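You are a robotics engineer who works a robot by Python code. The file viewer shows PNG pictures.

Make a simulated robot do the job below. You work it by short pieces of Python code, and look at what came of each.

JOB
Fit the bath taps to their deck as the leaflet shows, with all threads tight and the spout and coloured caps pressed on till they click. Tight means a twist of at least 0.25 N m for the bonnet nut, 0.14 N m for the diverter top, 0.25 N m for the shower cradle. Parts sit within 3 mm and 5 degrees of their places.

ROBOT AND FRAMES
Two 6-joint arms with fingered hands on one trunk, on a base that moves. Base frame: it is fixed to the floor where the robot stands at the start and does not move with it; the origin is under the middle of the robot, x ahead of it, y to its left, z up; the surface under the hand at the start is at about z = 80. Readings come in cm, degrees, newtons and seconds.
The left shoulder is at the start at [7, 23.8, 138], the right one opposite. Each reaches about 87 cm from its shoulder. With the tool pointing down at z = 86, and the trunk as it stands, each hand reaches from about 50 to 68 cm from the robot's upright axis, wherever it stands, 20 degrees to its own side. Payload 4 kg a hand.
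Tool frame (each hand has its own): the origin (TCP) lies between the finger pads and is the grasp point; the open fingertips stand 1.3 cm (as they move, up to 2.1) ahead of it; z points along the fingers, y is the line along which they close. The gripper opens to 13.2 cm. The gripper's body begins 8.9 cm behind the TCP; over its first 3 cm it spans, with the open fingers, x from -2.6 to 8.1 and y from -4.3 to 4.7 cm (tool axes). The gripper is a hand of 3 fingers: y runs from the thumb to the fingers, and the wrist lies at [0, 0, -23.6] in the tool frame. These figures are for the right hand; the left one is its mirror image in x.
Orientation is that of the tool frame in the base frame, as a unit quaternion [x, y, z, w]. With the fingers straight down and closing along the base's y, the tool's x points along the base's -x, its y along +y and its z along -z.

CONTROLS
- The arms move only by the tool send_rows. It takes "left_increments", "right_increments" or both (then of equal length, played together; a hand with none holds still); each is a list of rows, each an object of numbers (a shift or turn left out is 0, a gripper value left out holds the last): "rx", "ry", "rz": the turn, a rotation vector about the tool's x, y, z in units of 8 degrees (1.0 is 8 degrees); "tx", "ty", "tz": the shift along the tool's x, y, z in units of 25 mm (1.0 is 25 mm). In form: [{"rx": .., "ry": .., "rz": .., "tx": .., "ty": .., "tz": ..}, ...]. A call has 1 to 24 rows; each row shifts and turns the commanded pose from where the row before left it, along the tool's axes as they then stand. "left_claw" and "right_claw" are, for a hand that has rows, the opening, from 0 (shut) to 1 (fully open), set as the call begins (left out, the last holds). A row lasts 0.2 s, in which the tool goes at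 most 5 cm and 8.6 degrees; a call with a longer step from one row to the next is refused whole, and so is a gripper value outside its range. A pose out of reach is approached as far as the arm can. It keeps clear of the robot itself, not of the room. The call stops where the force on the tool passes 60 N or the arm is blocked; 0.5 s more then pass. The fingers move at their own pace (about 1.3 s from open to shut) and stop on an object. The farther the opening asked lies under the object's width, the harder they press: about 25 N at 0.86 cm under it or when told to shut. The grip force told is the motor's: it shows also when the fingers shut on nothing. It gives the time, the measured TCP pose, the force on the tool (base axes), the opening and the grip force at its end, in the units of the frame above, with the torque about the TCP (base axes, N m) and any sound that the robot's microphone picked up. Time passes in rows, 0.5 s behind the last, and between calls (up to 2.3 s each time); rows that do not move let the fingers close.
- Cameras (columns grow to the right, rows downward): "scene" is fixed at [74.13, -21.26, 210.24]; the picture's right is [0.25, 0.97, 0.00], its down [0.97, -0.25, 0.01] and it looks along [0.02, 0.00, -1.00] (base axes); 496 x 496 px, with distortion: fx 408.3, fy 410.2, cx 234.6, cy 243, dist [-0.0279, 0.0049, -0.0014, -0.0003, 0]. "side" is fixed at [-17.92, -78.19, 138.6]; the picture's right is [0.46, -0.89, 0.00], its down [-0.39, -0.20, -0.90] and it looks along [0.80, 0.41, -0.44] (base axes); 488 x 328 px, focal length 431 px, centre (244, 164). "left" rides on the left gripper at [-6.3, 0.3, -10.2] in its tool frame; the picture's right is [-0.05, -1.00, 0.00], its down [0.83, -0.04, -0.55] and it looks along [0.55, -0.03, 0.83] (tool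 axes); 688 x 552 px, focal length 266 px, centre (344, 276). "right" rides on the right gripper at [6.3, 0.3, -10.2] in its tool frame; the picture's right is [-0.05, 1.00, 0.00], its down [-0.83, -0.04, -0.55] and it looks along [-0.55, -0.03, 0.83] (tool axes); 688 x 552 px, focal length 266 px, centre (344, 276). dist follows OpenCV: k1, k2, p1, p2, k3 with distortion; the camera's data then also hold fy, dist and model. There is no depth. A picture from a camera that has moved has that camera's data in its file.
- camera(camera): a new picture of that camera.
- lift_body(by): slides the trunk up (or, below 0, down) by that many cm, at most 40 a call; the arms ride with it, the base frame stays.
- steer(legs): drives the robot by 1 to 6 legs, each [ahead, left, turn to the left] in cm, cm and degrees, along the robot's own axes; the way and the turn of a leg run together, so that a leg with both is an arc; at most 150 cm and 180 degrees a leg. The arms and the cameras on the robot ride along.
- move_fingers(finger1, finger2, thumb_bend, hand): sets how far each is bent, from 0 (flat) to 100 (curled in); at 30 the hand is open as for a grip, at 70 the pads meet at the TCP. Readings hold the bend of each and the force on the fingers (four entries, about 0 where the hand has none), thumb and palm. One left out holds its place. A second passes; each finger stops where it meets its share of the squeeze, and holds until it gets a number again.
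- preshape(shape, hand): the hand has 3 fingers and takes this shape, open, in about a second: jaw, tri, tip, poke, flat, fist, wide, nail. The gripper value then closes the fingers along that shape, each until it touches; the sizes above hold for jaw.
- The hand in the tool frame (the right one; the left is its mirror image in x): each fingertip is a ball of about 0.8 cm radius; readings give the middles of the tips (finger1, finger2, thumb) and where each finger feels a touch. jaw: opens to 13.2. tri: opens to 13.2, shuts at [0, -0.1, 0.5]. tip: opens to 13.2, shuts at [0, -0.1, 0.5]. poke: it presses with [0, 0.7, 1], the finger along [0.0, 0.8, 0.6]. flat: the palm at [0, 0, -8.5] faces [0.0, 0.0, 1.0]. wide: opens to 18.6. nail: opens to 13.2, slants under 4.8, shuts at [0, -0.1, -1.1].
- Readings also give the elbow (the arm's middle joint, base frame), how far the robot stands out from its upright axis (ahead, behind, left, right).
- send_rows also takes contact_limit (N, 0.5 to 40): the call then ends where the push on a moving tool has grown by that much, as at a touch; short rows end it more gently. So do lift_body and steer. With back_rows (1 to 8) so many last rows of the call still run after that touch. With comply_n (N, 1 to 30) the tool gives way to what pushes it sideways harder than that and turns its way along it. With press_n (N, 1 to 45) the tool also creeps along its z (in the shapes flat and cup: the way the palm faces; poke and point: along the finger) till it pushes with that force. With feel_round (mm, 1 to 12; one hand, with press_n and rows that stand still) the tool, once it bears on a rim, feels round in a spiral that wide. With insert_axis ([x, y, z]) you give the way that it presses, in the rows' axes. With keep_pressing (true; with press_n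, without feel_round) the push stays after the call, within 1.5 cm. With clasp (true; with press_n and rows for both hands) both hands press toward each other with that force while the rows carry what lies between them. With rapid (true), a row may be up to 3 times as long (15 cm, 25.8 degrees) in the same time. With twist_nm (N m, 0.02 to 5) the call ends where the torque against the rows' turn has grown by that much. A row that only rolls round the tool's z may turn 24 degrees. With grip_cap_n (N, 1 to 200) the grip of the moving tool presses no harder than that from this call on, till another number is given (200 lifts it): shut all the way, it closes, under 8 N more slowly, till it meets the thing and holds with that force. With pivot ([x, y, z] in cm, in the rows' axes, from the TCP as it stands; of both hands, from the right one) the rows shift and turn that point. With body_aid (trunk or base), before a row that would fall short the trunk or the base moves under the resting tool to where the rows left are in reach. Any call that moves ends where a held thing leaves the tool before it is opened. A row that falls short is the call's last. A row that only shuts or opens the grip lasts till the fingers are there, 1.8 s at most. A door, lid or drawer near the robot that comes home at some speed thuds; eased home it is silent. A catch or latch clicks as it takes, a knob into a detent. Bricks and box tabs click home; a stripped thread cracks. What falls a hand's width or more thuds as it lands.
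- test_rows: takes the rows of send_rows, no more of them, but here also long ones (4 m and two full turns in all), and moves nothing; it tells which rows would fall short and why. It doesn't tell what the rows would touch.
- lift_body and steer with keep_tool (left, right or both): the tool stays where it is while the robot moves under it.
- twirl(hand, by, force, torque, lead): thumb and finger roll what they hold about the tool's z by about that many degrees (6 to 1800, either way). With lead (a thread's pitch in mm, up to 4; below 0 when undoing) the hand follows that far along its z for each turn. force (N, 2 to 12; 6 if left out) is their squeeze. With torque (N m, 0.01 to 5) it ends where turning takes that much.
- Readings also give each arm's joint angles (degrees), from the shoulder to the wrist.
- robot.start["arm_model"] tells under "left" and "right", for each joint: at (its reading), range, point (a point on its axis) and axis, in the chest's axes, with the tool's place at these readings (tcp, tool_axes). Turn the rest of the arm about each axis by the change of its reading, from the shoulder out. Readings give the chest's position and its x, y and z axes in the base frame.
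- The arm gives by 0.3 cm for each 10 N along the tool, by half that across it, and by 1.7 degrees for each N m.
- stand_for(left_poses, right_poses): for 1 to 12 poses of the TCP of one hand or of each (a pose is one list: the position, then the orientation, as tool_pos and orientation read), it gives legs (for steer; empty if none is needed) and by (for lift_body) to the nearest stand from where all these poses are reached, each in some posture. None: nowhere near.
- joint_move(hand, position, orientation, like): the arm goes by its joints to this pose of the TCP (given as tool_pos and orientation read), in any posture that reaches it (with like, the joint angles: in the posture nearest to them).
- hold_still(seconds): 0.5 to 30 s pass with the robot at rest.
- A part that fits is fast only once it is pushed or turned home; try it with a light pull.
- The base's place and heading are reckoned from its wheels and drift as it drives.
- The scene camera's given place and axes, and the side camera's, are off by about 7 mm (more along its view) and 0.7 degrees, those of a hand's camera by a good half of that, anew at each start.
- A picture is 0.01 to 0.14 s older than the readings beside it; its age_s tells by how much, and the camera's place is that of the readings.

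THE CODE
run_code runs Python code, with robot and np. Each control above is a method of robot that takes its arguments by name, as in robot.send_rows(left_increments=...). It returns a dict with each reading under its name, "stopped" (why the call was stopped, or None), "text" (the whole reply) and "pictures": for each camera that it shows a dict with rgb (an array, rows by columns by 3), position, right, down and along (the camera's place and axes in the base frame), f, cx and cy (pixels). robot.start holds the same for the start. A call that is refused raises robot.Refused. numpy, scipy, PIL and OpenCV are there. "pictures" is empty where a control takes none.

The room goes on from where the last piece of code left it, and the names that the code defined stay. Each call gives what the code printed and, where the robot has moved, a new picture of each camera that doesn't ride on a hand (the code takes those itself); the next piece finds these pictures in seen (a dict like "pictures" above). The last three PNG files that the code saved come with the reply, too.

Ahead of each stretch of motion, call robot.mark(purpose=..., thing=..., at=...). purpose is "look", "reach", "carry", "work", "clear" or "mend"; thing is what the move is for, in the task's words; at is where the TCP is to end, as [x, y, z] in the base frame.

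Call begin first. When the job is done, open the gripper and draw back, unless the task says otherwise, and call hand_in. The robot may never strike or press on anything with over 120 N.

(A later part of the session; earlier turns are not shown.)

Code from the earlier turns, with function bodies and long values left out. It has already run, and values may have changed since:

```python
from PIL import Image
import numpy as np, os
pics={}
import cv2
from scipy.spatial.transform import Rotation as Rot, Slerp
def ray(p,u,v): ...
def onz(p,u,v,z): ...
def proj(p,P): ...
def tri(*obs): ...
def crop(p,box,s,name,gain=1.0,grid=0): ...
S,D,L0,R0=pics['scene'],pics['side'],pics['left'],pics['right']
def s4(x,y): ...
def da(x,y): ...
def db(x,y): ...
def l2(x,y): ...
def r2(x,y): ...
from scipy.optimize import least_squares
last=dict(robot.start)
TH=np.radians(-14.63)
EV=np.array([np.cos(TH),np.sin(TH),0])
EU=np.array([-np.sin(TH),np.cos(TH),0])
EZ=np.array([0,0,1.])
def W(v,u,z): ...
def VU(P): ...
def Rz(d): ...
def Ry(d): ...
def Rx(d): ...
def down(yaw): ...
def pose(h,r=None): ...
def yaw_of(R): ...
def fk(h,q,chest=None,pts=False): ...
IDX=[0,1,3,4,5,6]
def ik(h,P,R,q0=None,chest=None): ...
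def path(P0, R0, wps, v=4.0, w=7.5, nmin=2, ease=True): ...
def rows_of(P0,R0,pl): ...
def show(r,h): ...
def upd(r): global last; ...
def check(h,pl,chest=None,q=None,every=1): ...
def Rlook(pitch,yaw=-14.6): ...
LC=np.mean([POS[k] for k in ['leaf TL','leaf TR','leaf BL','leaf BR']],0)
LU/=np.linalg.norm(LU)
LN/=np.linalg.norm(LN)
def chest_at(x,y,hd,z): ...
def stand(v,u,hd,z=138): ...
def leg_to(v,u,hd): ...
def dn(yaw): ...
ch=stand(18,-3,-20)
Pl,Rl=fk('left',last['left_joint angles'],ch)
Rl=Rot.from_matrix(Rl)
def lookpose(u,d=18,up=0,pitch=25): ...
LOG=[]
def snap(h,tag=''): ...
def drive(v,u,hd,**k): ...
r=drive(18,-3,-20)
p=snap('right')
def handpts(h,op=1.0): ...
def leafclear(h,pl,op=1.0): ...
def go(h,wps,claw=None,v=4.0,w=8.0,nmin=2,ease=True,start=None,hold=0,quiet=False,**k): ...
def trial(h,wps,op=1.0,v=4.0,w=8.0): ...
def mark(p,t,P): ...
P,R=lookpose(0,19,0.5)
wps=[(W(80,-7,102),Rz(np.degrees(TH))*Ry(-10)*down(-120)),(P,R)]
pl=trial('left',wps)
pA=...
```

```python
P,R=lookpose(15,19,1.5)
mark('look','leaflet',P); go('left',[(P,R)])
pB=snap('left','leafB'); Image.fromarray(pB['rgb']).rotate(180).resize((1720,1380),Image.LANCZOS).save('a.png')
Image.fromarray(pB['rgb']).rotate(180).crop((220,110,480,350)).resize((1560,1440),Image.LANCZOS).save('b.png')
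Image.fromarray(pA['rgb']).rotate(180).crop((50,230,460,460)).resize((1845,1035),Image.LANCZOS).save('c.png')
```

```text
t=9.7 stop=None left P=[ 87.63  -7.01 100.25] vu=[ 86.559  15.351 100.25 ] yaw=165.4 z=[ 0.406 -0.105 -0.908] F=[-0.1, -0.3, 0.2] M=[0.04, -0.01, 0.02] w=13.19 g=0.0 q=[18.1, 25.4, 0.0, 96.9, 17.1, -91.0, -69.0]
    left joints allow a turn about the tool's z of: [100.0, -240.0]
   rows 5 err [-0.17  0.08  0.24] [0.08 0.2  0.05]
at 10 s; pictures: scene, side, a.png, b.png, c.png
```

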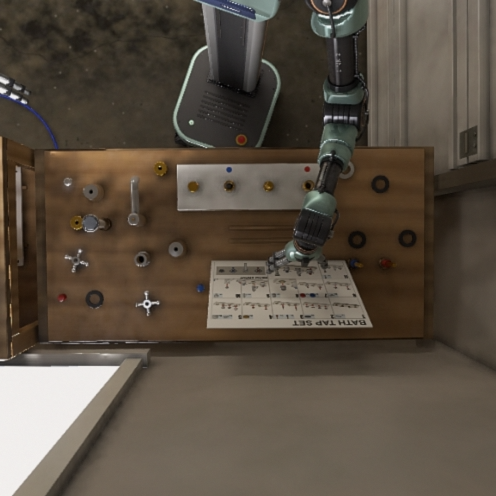

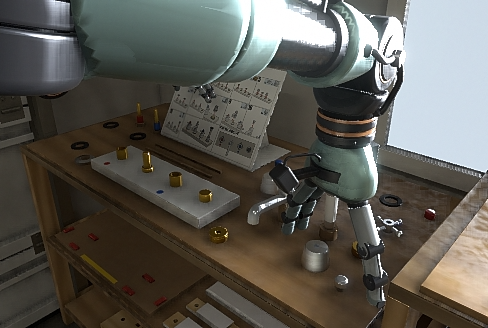

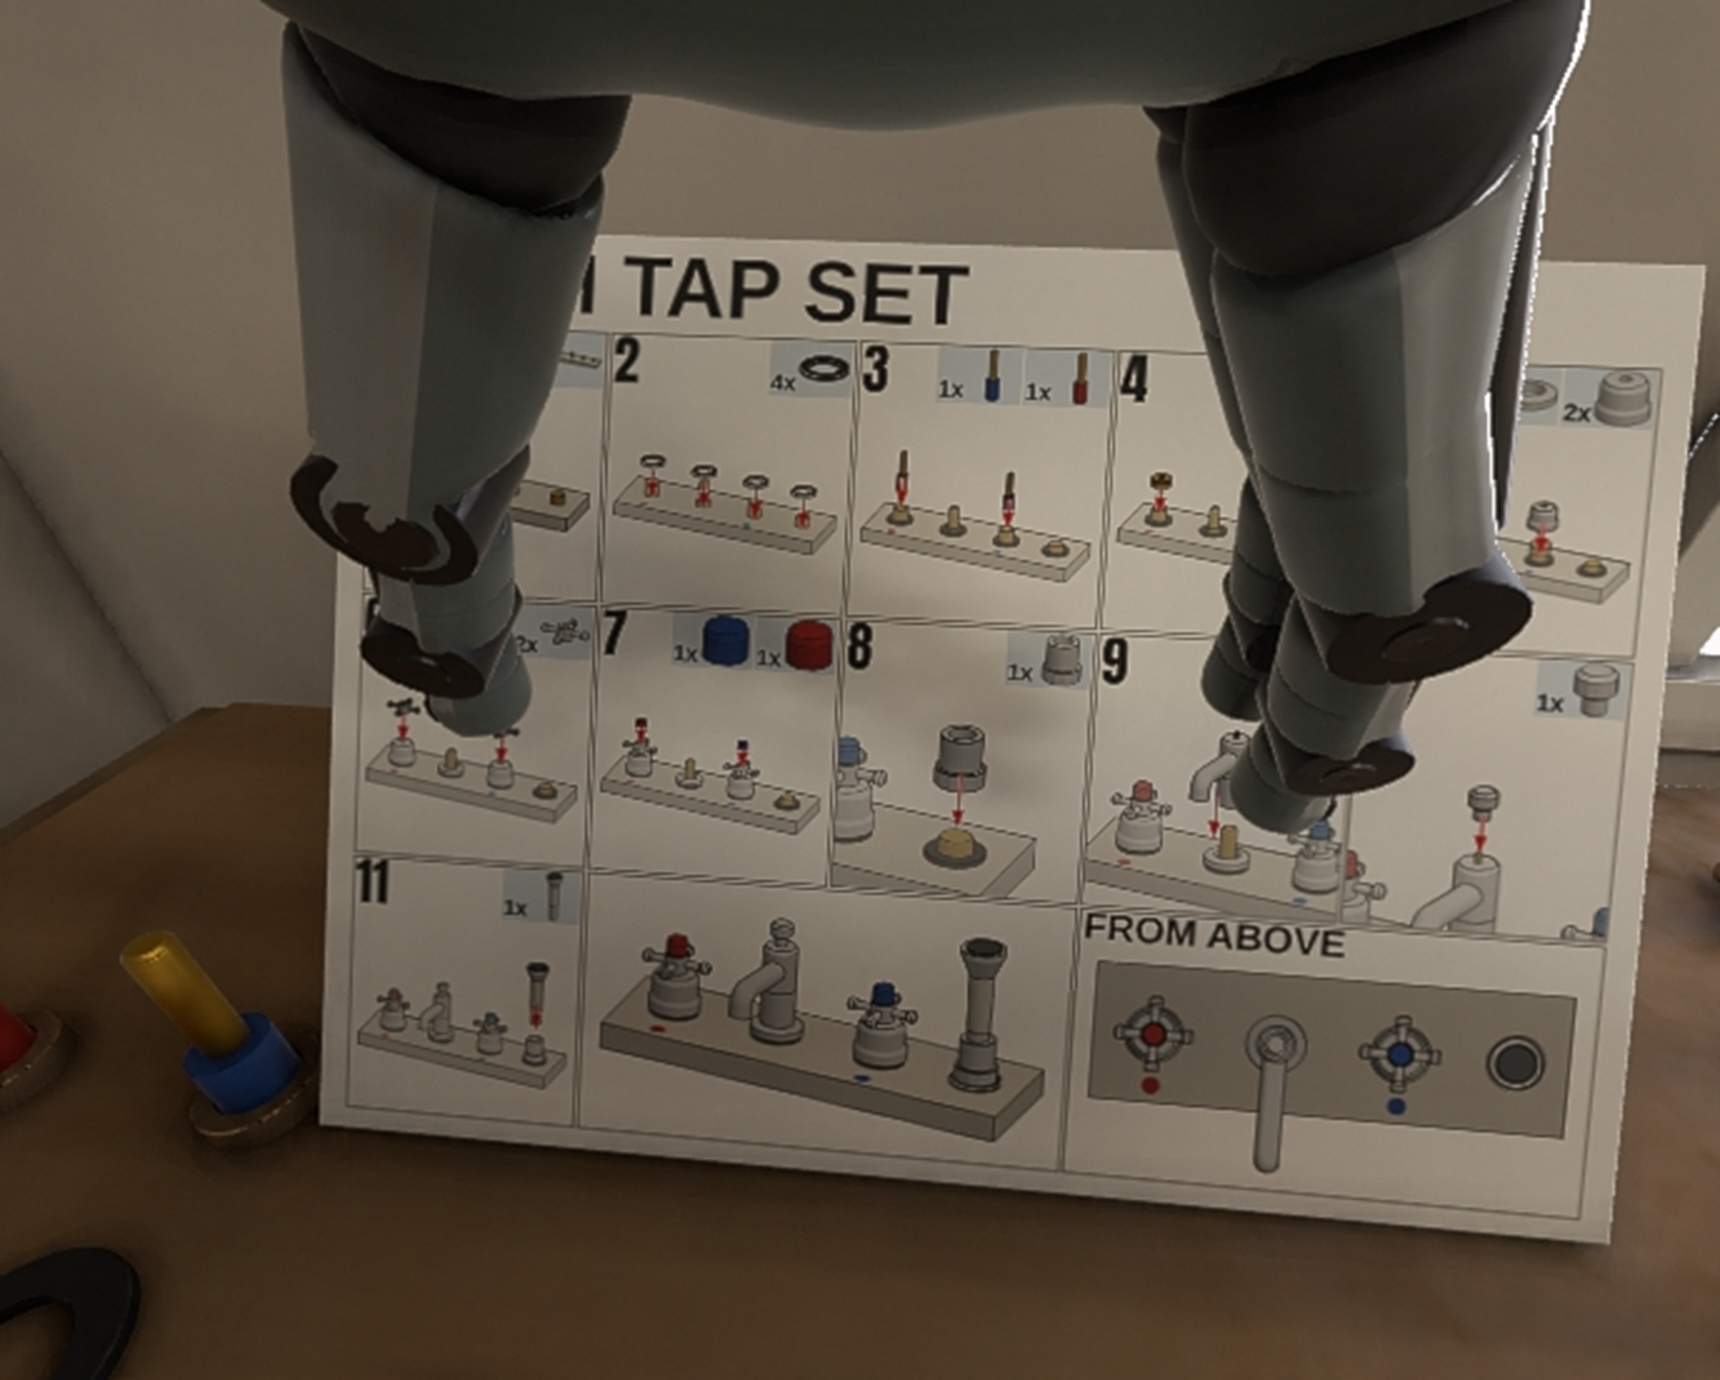

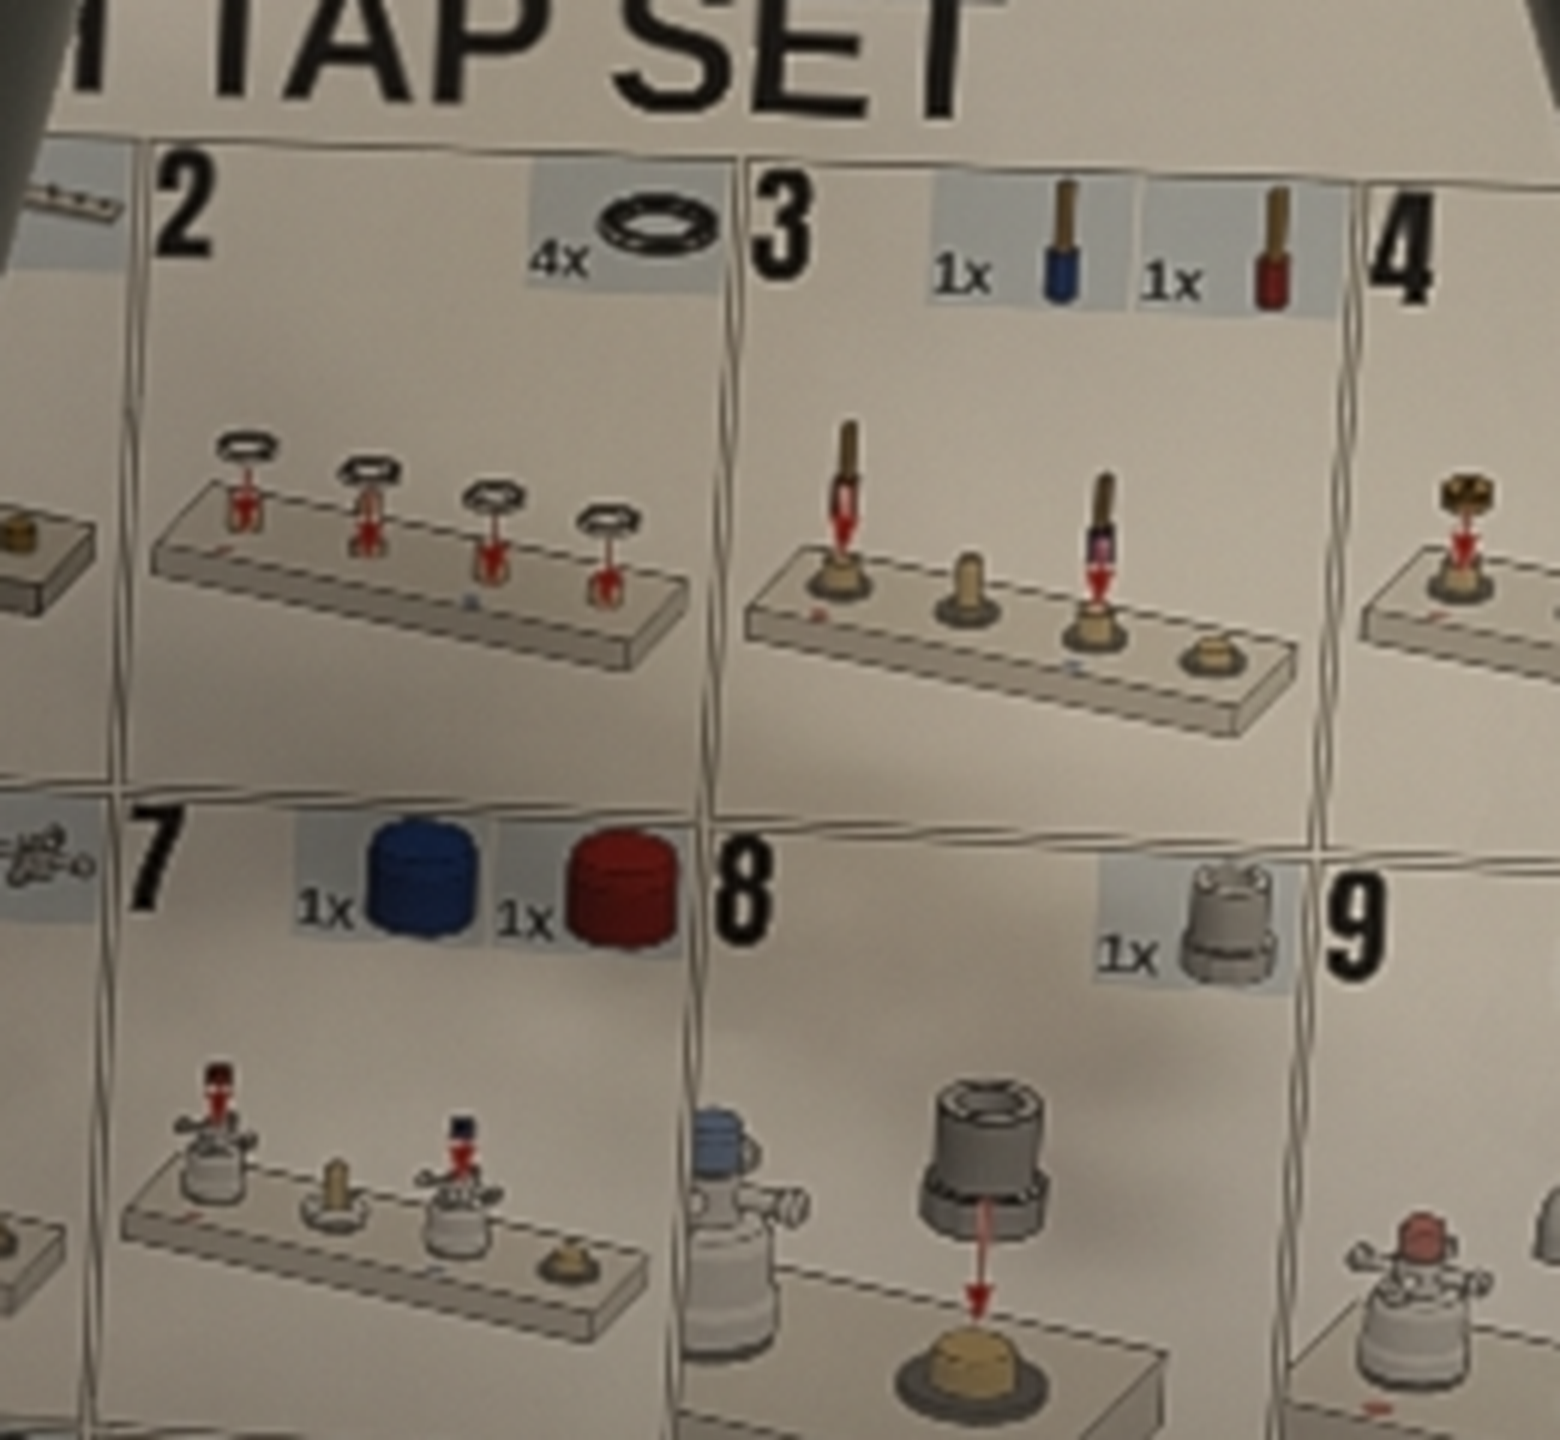

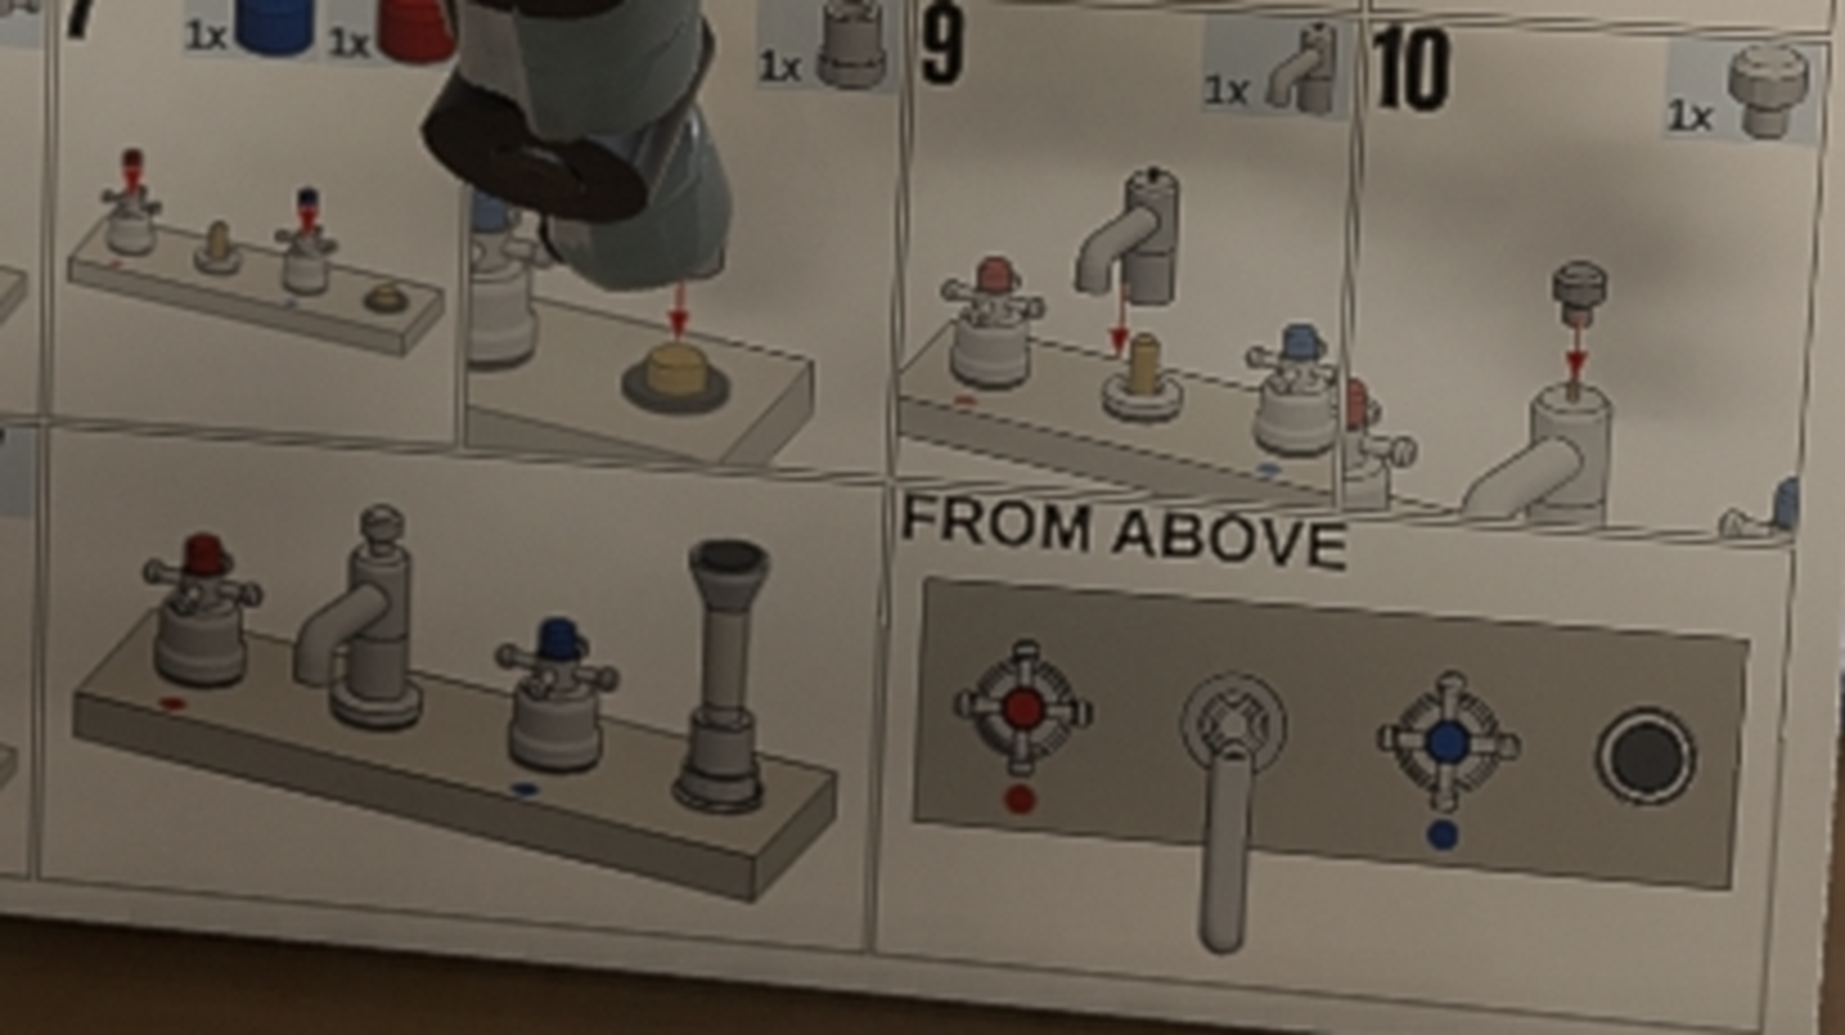

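```python
Pw=W(78.4,36.3,91)
mark('reach','washer',W(78.4,36.3,83))
r=upd(robot.preshape(shape='nail',hand='left')); print(r['left_fingertips'],r['left_gripper_width'])
wps=[(W(80,27,97),Rz(np.degrees(TH))*Ry(-8)*down(-180)),(Pw,dn(-180))]
pl=trial('left',wps,0.6)
go('left',wps,claw=0.52)
print(last['left_fingertips'],last['left_bend'],last['chest position'])
pC=snap('left','w2pre'); crop(pC,(0,0,688,552),2,'a.png',1.3,50)
```

```text
[[-1.15, 7.46, 0.48], [1.23, 7.43, 0.53], [-0.02, -7.46, 0.44]] 13.19
rows 8 leaflet clearance 5.4
every row is in reach
t=13.0 stop=None left P=[85.14 15.34 91.01] vu=[78.505 36.347 91.01 ] yaw=165.3 z=[ 0.003 -0.004 -1.   ] F=[0.0, 0.6, -0.5] M=[0.01, -0.02, -0.01] w=6.87 g=0.0 q=[8.5, 50.1, 0.0, 73.4, 49.5, -87.3, -82.7]
    left joints allow a turn about the tool's z of: [90.0, -250.0]
   rows 8 err [0.11 0.02 0.01] [-0.26 -0.2  -0.07]
[[-1.24, 4.18, 0.33], [1.17, 4.17, 0.27], [0.0, -4.29, 0.19]] [50.0, 50.0, 46.0] [16.87, -7.49, 137.74]
at 13 s; pictures: scene, side, a.png
```

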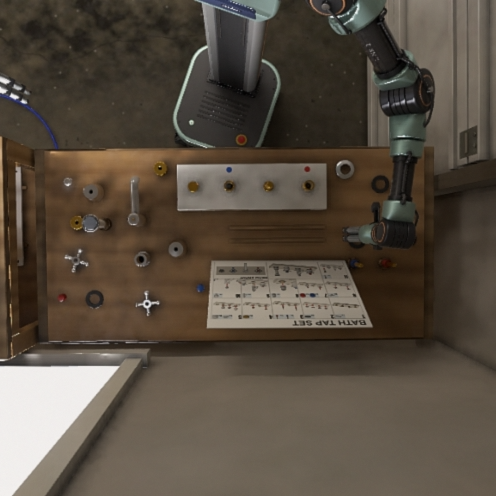

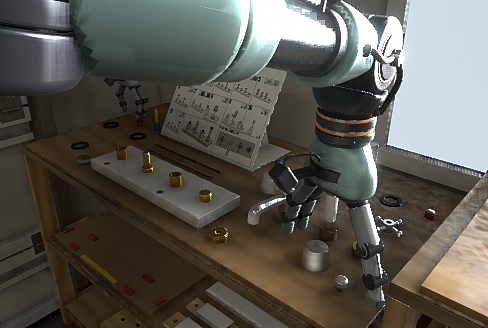

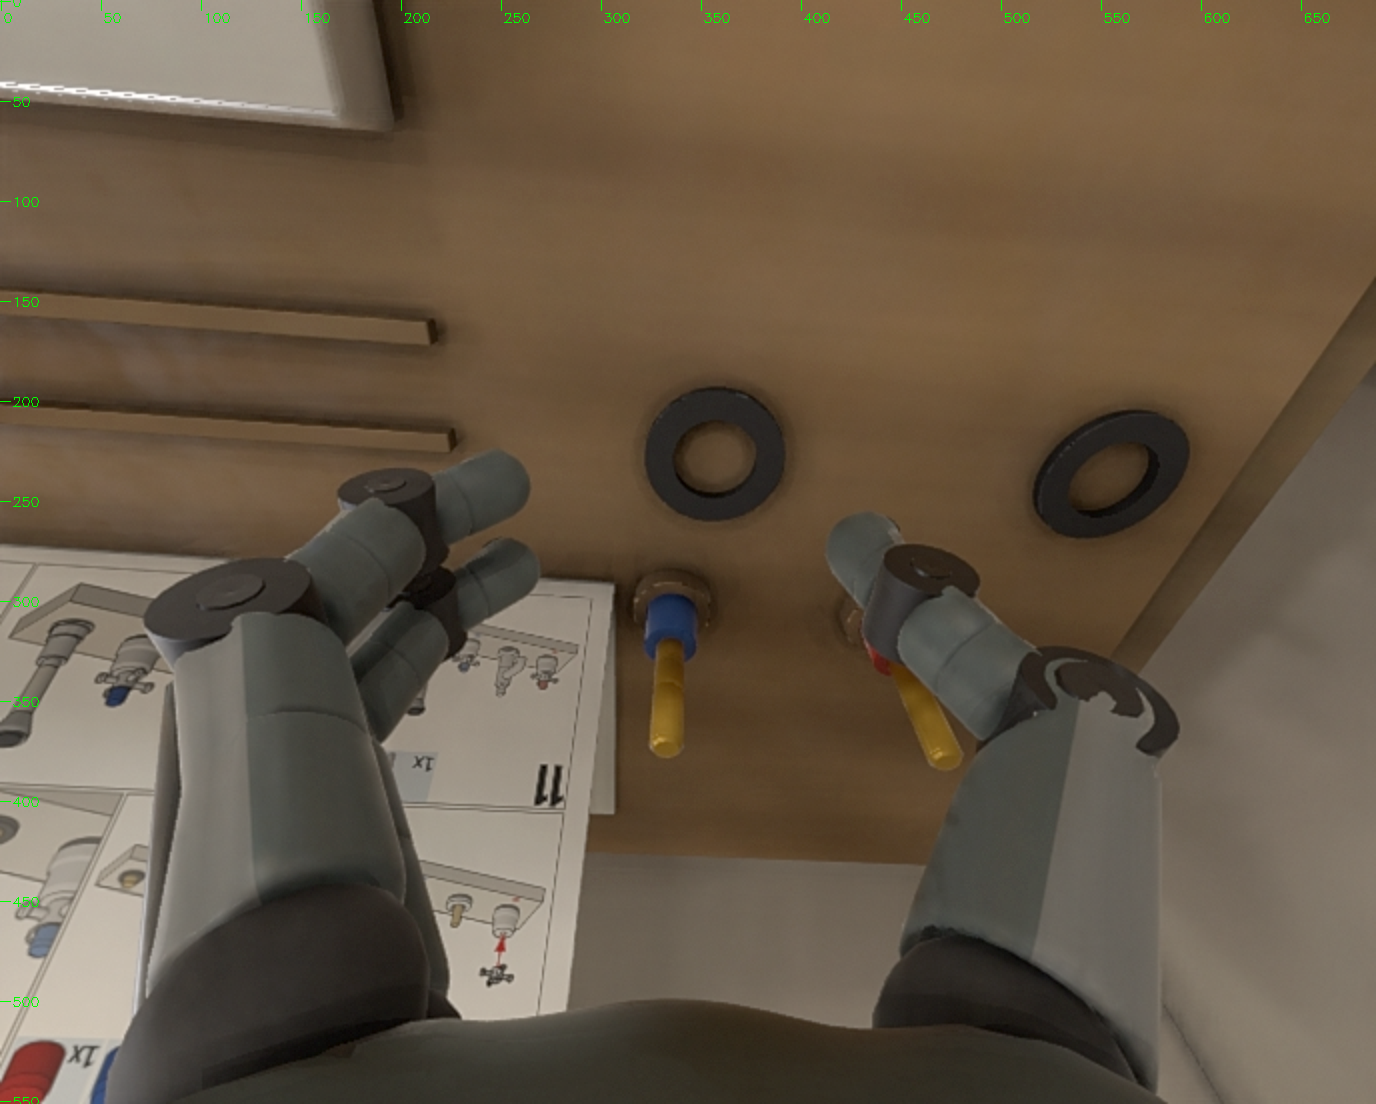

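```python
pD=LOG[0]; print([ (p['cam'],p['tag']) for p in LOG])
def camrel(p):
    P,R=p['tcp']; C=np.array([p['right'],p['down'],p['along']]).T
    return R.inv().apply(p['position']-P), R.inv().as_matrix()@C
for p in [L0,pD,pA,pB,pC]: print(camrel(p)[0],camrel(p)[1].T.ravel())
NOM={'left':camrel(L0),'right':camrel(R0)}
CAL={'left':np.zeros(6),'right':np.zeros(6)}
L0['cam']='left';R0['cam']='right'
def cal(p,c=None):
    # the picture with the corrected camera pose; c = shift (tool axes, cm), turn (camera axes, deg)
    h=p['cam']; c=CAL[h] if c is None else c
    P,R=p['tcp']; C=np.array([p['right'],p['down'],p['along']]).T
    U_,_,Vt=np.linalg.svd(C); C=U_@Vt@Rot.from_rotvec(np.radians(c[3:6])).as_matrix()
    q=dict(p); q['position']=p['position']+R.apply(c[:3]); q['right'],q['down'],q['along']=C.T; q['cx']=343.5;q['cy']=275.5
    return q
def rect(p,O,ex,ey,w,h,s,gray=True):
    gx,gy=np.meshgrid((np.arange(int(w*s))-w*s/2)/s,(np.arange(int(h*s))-h*s/2)/s)
    X=O+gx.reshape(-1,1)*ex+gy.reshape(-1,1)*ey; uv=proj(p,X).astype(np.float32)
    uv[((X-p['position'])@p['along'])<0]=-10
    im=p['rgb'] if not gray else cv2.cvtColor(p['rgb'],cv2.COLOR_RGB2GRAY)
    return cv2.remap(im,uv[:,0].reshape(gx.shape),uv[:,1].reshape(gx.shape),cv2.INTER_CUBIC), uv.reshape(gx.shape+(2,))
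ex=-EU; ey=-np.cross(LN,-EU); ey/=np.linalg.norm(ey)
if ey[2]>0: ey=-ey
views=[pD,pA,pB,pC]
RC=[rect(cal(p),LC,ex,ey,46,34,16) for p in views]
Image.fromarray(np.vstack([np.hstack([RC[0][0],RC[1][0]]),np.hstack([RC[2][0],RC[3][0]])])).save('a.png')
sift=cv2.SIFT_create(contrastThreshold=0.02)
KP=[sift.detectAndCompute(cv2.createCLAHE(2,(4,4)).apply(r[0]),None) for r in RC]
MT=[]
for i in range(4):
    for j in range(i+1,4):
        m=cv2.BFMatcher().knnMatch(KP[i][1],KP[j][1],k=2); g=[]
        for a,b in m:
            p1=np.array(KP[i][0][a.queryIdx].pt);p2=np.array(KP[j][0][a.trainIdx].pt)
            if a.distance<.8*b.distance and np.linalg.norm(p1-p2)<30: g.append((p1,p2))
        if len(g)>=8:
            g=np.array(g); H,ok=cv2.findHomography(g[:,0],g[:,1],cv2.RANSAC,1.5); g=g[ok.ravel()>0]
            print(i,j,len(g),(g[:,1]-g[:,0]).mean(0)/16)
            for a,b in g:
                Xa=LC+(a[0]-23*16)/16*ex+(a[1]-17*16)/16*ey; Xb=LC+(b[0]-23*16)/16*ex+(b[1]-17*16)/16*ey
                MT.append((i,j,proj(cal(views[i]),Xa)[0],proj(cal(views[j]),Xb)[0]))
```

```text
[('left', ''), ('right', ''), ('left', 'leafA'), ('left', 'leafB'), ('left', 'w2pre')]
[ -6.36   0.15 -10.24] [-0.053 -0.999  0.002  0.83  -0.045 -0.556  0.556 -0.028  0.831]
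[ -6.422   0.336 -10.076] [-0.052 -0.999 -0.     0.83  -0.044 -0.556  0.555 -0.029  0.831]
[ -6.246   0.278 -10.268] [-0.054 -0.999  0.001  0.831 -0.045 -0.555  0.554 -0.029  0.832]
[ -6.206   0.469 -10.125] [-0.05  -0.999  0.002  0.829 -0.043 -0.557  0.557 -0.027  0.83 ]
[ -6.389   0.338 -10.128] [-0.054 -0.999 -0.001  0.831 -0.044 -0.554  0.554 -0.031  0.832]
0 1 75 [-1.36   0.808]
1 2 381 [-1.314 -0.15 ]
at 13 s; pictures: a.png
```

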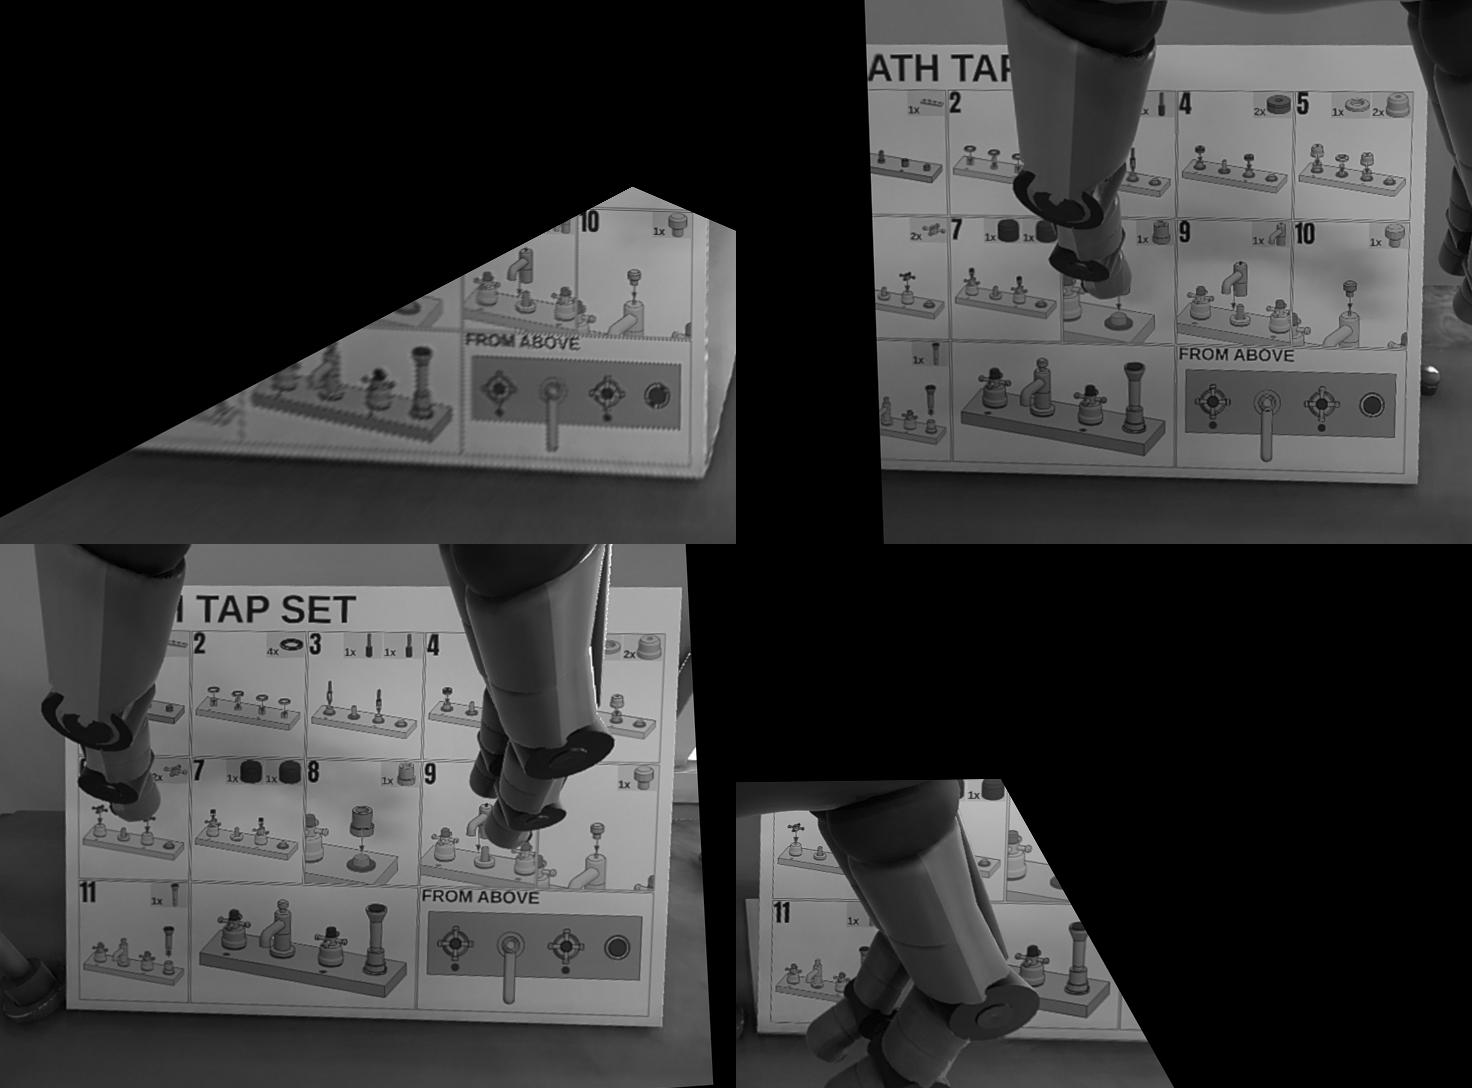

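```python
LC2=LC-LN*1.75
RC=[rect(cal(p),LC2,ex,ey,48,36,16) for p in views]
KP=[sift.detectAndCompute(cv2.createCLAHE(2,(4,4)).apply(r[0]),None) for r in RC]
MT=[]
for i in range(4):
    for j in range(i+1,4):
        m=cv2.BFMatcher().knnMatch(KP[i][1],KP[j][1],k=2); g=[]
        for a,b in m:
            p1=np.array(KP[i][0][a.queryIdx].pt);p2=np.array(KP[j][0][a.trainIdx].pt)
            if a.distance<.8*b.distance and np.linalg.norm(p1-p2)<25: g.append((p1,p2))
        if len(g)>=8:
            g=np.array(g); H,ok=cv2.findHomography(g[:,0],g[:,1],cv2.RANSAC,1.5); g=g[ok.ravel()>0]
            print(i,j,len(g),(g[:,1]-g[:,0]).mean(0)/16)
            if len(g)>60: g=g[np.random.RandomState(0).choice(len(g),60,False)]
            for a,b in g:
                Xa=LC2+(a[0]-24*16)/16*ex+(a[1]-18*16)/16*ey; Xb=LC2+(b[0]-24*16)/16*ex+(b[1]-18*16)/16*ey
                MT.append((i,j,proj(cal(views[i]),Xa)[0],proj(cal(views[j]),Xb)[0]))
def rays(p,uv):
    uv=np.atleast_2d(uv); d=p['along']+np.outer((uv[:,0]-p['cx'])/p['f'],p['right'])+np.outer((uv[:,1]-p['cy'])/p['f'],p['down']); return d
def perturb(q,d):
    q=dict(q); q['position']=q['position']+d[:3]; Rr=Rot.from_rotvec(np.radians(d[3:6]))
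    for k in('right','down','along'): q[k]=Rr.apply(q[k])
    return q
prs={}
for i,j,a,b in MT: prs.setdefault((i,j),[]).append(np.r_[a,b])
def res(x,sp,sr,src):
    vs=[]
    for k,p in enumerate(views):
        if src=='tcp':
            p=dict(p);P,R=p['tcp']; p['position']=P+R.apply([-6.3,.3,-10.2]); p['right'],p['down'],p['along']=(R.as_matrix()@CN['left']).T
        vs.append(perturb(cal(p,x[:6]),x[9+6*k:15+6*k]))
    n=LN+x[7]*ex+x[8]*ey; O=LC2+x[6]*LN; out=[]
    for (i,j),m in prs.items():
        m=np.array(m); d=rays(vs[i],m[:,:2]); X=vs[i]['position']+d*(((O-vs[i]['position'])@n)/(d@n))[:,None]
        out.append(((proj(vs[j],X)-m[:,2:])/0.5).ravel())
    out.append(x[:3]/.3); out.append(x[3:6]/.35); dd=x[9:].reshape(-1,6); out+= [dd[:,:3].ravel()/sp,dd[:,3:].ravel()/sr]
    return np.concatenate(out)
Cm=np.mean([camrel(p)[1] for p in [L0,pD,pA,pB,pC]],0); U_,_,Vt=np.linalg.svd(Cm); CN={'left':U_@Vt}
for src in('cam','tcp'):
  for sp,sr in((.001,.001),(.07,.07)):
    s=least_squares(res,np.zeros(9+24),args=(sp,sr,src),loss='soft_l1'); print(src,sp,round(s.cost,1),s.x[:9]); 
    if sp>.01: print(s.x[9:].reshape(-1,6)); print('sd',np.sqrt(np.diag(np.linalg.inv(s.jac.T@s.jac)))[:7])
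```

```text
0 1 70 [ 0.664 -0.987]
0 2 114 [ 0.69  -1.029]
0 3 9 [ 0.029 -0.386]
1 2 401 [-0.101 -0.039]
1 3 64 [-0.664  0.552]
2 3 78 [-0.628  0.64 ]
cam 0.001 481.9 [-0.227 -0.13  -0.442  0.534  0.19  -0.318  0.104 -0.015  0.014]
cam 0.07 106.4 [-0.271 -0.09  -0.199  0.59   0.266 -0.357 -0.048 -0.015  0.015]
[[ 0.003 -0.004 -0.039 -0.014 -0.006 -0.003]
 [-0.011 -0.068  0.037  0.016  0.02  -0.017]
 [-0.004  0.202 -0.057 -0.037  0.029  0.034]
 [ 0.013 -0.014  0.06   0.003 -0.052 -0.008]]
sd [0.101 0.087 0.247 0.054 0.126 0.139 0.165]
tcp 0.001 232.4 [-0.452  0.004  0.217  0.562  0.569 -0.335 -0.218 -0.009  0.015]
tcp 0.07 108.6 [-0.36  -0.06   0.045  0.572  0.292 -0.347 -0.114 -0.014  0.015]
[[ 0.016 -0.009 -0.117 -0.017 -0.009 -0.001]
 [-0.026 -0.022  0.179 -0.008  0.112  0.06 ]
 [ 0.022  0.035 -0.014 -0.052 -0.058 -0.095]
 [-0.013 -0.001  0.009  0.051 -0.018  0.003]]
sd [0.094 0.071 0.223 0.058 0.13  0.141 0.147]
at 13 s; pictures: none, as the robot has not moved
```

```python
from scipy.ndimage import map_coordinates, gaussian_filter
CAL['left']=np.array([-0.31,-0.07,-0.08,0.58,0.28,-0.35])
def nomC(s):
    al=np.array([0.555*s,-0.029,0.8315]); al/=np.linalg.norm(al); return al
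CN['right']=camrel(R0)[1]*0+np.mean([camrel(R0)[1],camrel(LOG[1])[1]],0); U_,_,Vt=np.linalg.svd(CN['right']); CN['right']=U_@Vt
OFF={'left':np.array([-6.3,.3,-10.2]),'right':np.array([6.3,.3,-10.2])}
def V(p,c=None,tcp=None):
    h=p['cam']; c=CAL[h] if c is None else c; P,R=tcp or p['tcp']
    C=R.as_matrix()@CN[h]@Rot.from_rotvec(np.radians(c[3:6])).as_matrix()
    q=dict(p); q['position']=P+R.apply(OFF[h]+c[:3]); q['right'],q['down'],q['along']=C.T; q['cx']=343.5;q['cy']=275.5
    return q
def circ(X,r,n=72,a0=0,a1=360):
    a=np.radians(np.linspace(a0,a1,n,endpoint=(a1-a0)<360)); return np.array(X)+r*(np.outer(np.cos(a),EV)+np.outer(np.sin(a),EU))
def edges(q,X,r,arcs=((0,360),),sign=0,rng=5,chan=None,step=4):
    im=q['rgb'].astype(float); im=im.mean(2) if chan is None else im@np.array(chan,float)
    im=gaussian_filter(im,0.6); out=[]
    for a0,a1 in arcs:
        n=max(3,int((a1-a0)/step)); A=proj(q,circ(X,r,n,a0,a1)); B=proj(q,circ(X,r*1.02,n,a0,a1)); Tg=proj(q,circ(X,r,n,a0+1,a1+1))-A
        N=np.stack([Tg[:,1],-Tg[:,0]],1); N/=np.linalg.norm(N,axis=1)[:,None]; N*=np.sign(((B-A)*N).sum(1))[:,None]
        t=np.arange(-rng,rng+.01,.25)
        for a,nn in zip(A,N):
            pts=a+np.outer(t,nn)
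            if pts.min()<1 or pts[:,0].max()>im.shape[1]-2 or pts[:,1].max()>im.shape[0]-2: continue
            g=np.gradient(map_coordinates(im,[pts[:,1],pts[:,0]],order=3,prefilter=False,mode='nearest'))*4; g=np.abs(g) if sign==0 else g*sign
            k=g.argmax()
            if 0<k<len(t)-1 and g[k]>1.5:
                dk=.5*(g[k-1]-g[k+1])/(g[k-1]-2*g[k]+g[k+1]-1e-9); out.append(a+nn*(t[k]+dk*.25))
    return np.array(out)
def planepts(q,E,z):
    d=rays(q,E); return q['position']+d*((z-q['position'][2])/d[:,2])[:,None]
def fitc(q,X,r,arcs=((0,360),),sign=0,rng=5,chan=None,fixr=False,it=3,pr=''):
    X=np.array(X,float)
    for k in range(it):
        E=edges(q,X,r,arcs,sign,rng if k==0 else min(rng,2.5),chan); Q=planepts(q,E,X[2])
        f=lambda x:np.linalg.norm(Q[:,:2]-x[:2],axis=1)-(r if fixr else x[2])
        s=least_squares(f,[X[0],X[1],r],loss='cauchy',f_scale=.03); X[:2]=s.x[:2]; r=r if fixr else s.x[2]
    ok=np.abs(s.fun)<.06
    if pr is not None: print(pr,'vu',VU(X).round(2),'r',round(r,3),'inl',ok.sum(),'/',len(ok),'rms',np.sqrt((s.fun[ok]**2).mean()).round(3))
    return X,r,E[ok]
def over(q,cs,box=None,s=5,name='a.png',gain=1.3,pts=None,m=25):
    L=[proj(q,c) for c in cs]
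    if box is None:
        A=np.vstack(L); box=(int(max(0,A[:,0].min()-m)),int(max(0,A[:,1].min()-m)),int(min(q['rgb'].shape[1],A[:,0].max()+m)),int(min(q['rgb'].shape[0],A[:,1].max()+m)))
    a=crop(q,box,s,None,gain,20 if s>=3 else 50); col=[(0,255,0),(255,0,255),(0,255,255),(255,80,0),(255,255,0),(80,120,255)]
    for i,l in enumerate(L):
        for u,v in l: cv2.circle(a,(int(round(((u-box[0]+.5)*s-.5)*8)),int(round(((v-box[1]+.5)*s-.5)*8))),8,col[i%6],-1,cv2.LINE_AA,3)
    if pts is not None:
        for u,v in pts: cv2.circle(a,(int((u-box[0]+.5)*s),int((v-box[1]+.5)*s)),1,(255,0,0),-1)
    if name: Image.fromarray(a).save(name)
    return a
def r25(p,x,y): return (V(p),687-(x/2.5-.5),551-(y/2.5-.5))
def n2(p,x,y,s=2): return (V(p),x/s-.5,y/s-.5)
for nm,o in dict(BL=[r25(pB,320,1124),n2(pC,614,583)],BR=[r25(pA,1133,1173),r25(pB,1609,1243),n2(pD,405,216,1.5)],rail1=[n2(pC,432,319),n2(pD,135,417,1.5)],rail2=[n2(pC,450,428),n2(pD,103,385,1.5)],bluetop=[r25(pB,148,950),n2(pC,666,745)]).items():
    X,e=tri(*o); print(nm,VU(X),e)
q=V(pC); P,R=pC['tcp']
def ball(q,X,r):
    d=X-q['position']; d/=np.linalg.norm(d); a=np.cross(d,q['down']); a/=np.linalg.norm(a); b=np.cross(d,a); t=np.linspace(0,2*np.pi,40)
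    return X+r*(np.outer(np.cos(t),a)+np.outer(np.sin(t),b))
X=onz(q,357,226,81.3); X,r,E=fitc(q,X,2.7,sign=1,rng=8,pr='w2 outer')
X2,r2_,E2=fitc(q,X,1.55,sign=0,rng=4,pr='w2 inner')
over(q,[circ(X,r),circ(X2,r2_)]+[ball(q,P+R.apply(t),.8) for t in pC['tips']],s=5)
```

```text
BL [86.611 33.568 81.734] [0.01, 0.01]
BR [85.938 -8.321 81.837] [0.02, 0.02, 0.04]
rail1 [76.046 27.481 81.422] [0.27, 0.27]
rail2 [80.066 27.387 81.45 ] [0.34, 0.34]
bluetop [87.588 36.272 89.518] [0.06, 0.06]
w2 outer vu [80.46 37.69 81.3 ] r 2.885 inl 87 / 90 rms 0.03
w2 inner vu [80.38 37.67 81.3 ] r 1.596 inl 61 / 79 rms 0.024
at 13 s; pictures: a.png
```

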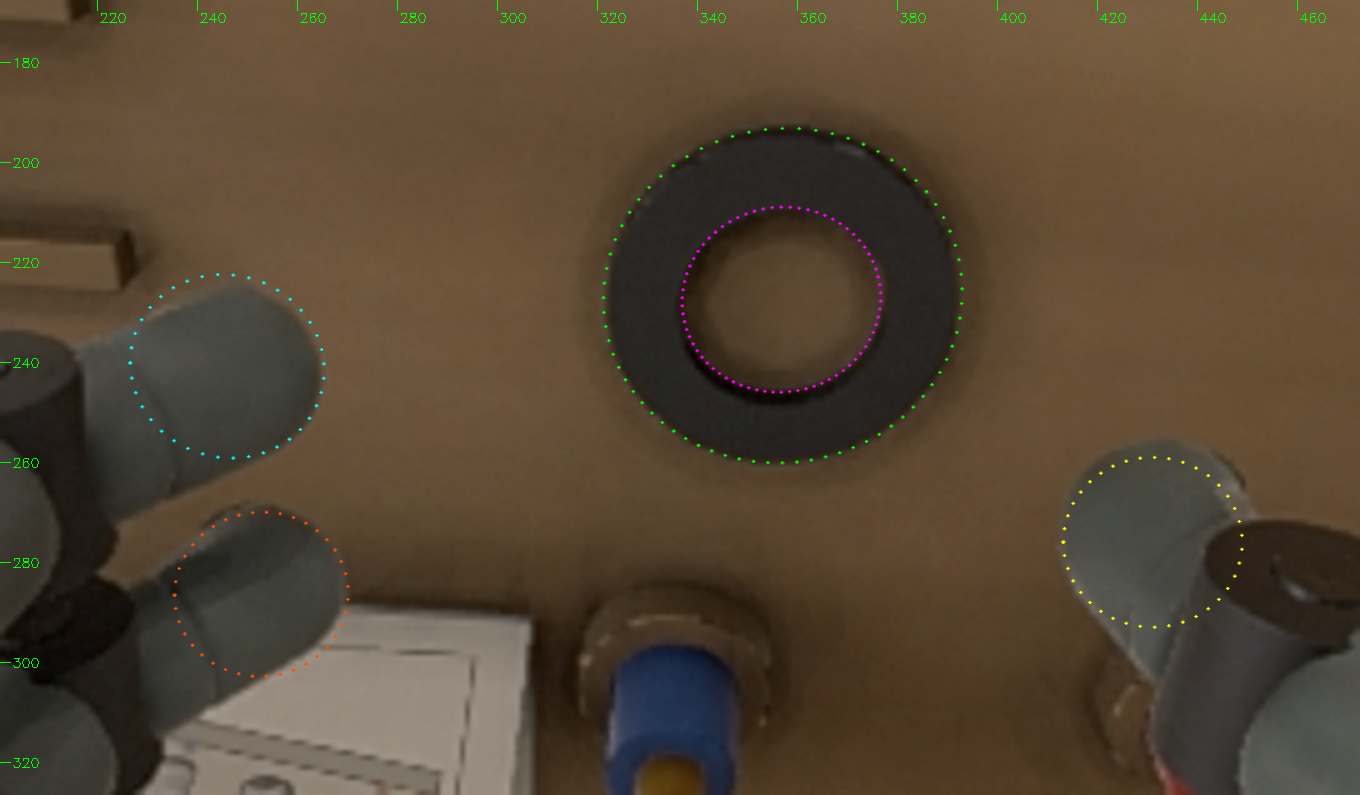

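```python
def fitm(obs,X,r,fixr=False,fixz=False,pr='',rng=5):
    # obs: list of (view, arcs, sign[, chan])
    X=np.array(X,float)
    for k in range(3):
        Es=[edges(o[0],X,r,o[1],o[2],rng if k==0 else 2.5,o[3] if len(o)>3 else None) for o in obs]
        def f(x):
            z=X[2] if fixz else x[2]; rr=r if fixr else x[3]
            return np.concatenate([np.linalg.norm(planepts(o[0],E,z)[:,:2]-x[:2],axis=1)-rr for o,E in zip(obs,Es) if len(E)])
        s=least_squares(f,np.r_[X,r],loss='cauchy',f_scale=.03); X[:2]=s.x[:2]
        if not fixz: X[2]=s.x[2]
        if not fixr: r=s.x[3]
    ok=np.abs(s.fun)<.08; print(pr,'vu',VU(X).round(2),'r',round(r,3),'inl',ok.sum(),'/',len(ok),'rms',np.sqrt((s.fun[ok]**2).mean()).round(3))
    return X,r
Xw,rw=fitm([(V(pC),[(-90,90)],1),(V(pB),[(-60,90)],1),(V(pD),[(0,110)],1)],W(80.4,37.65,81.5),2.8,rng=8)
ims=[over(V(p),[circ(Xw,rw),circ(Xw-EZ*.4,rw),circ(Xw,1.6)],s=5,name=None) for p in(pC,pB,pD)]
def tile(ims,name):
    H=max(i.shape[0] for i in ims); Image.fromarray(np.hstack([np.pad(i,((0,H-i.shape[0]),(0,4),(0,0))) for i in ims])).save(name)
tile(ims,'a.png')
```

```text
vu [80.27 37.66 81.83] r 2.777 inl 54 / 65 rms 0.023
at 13 s; pictures: a.png
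```

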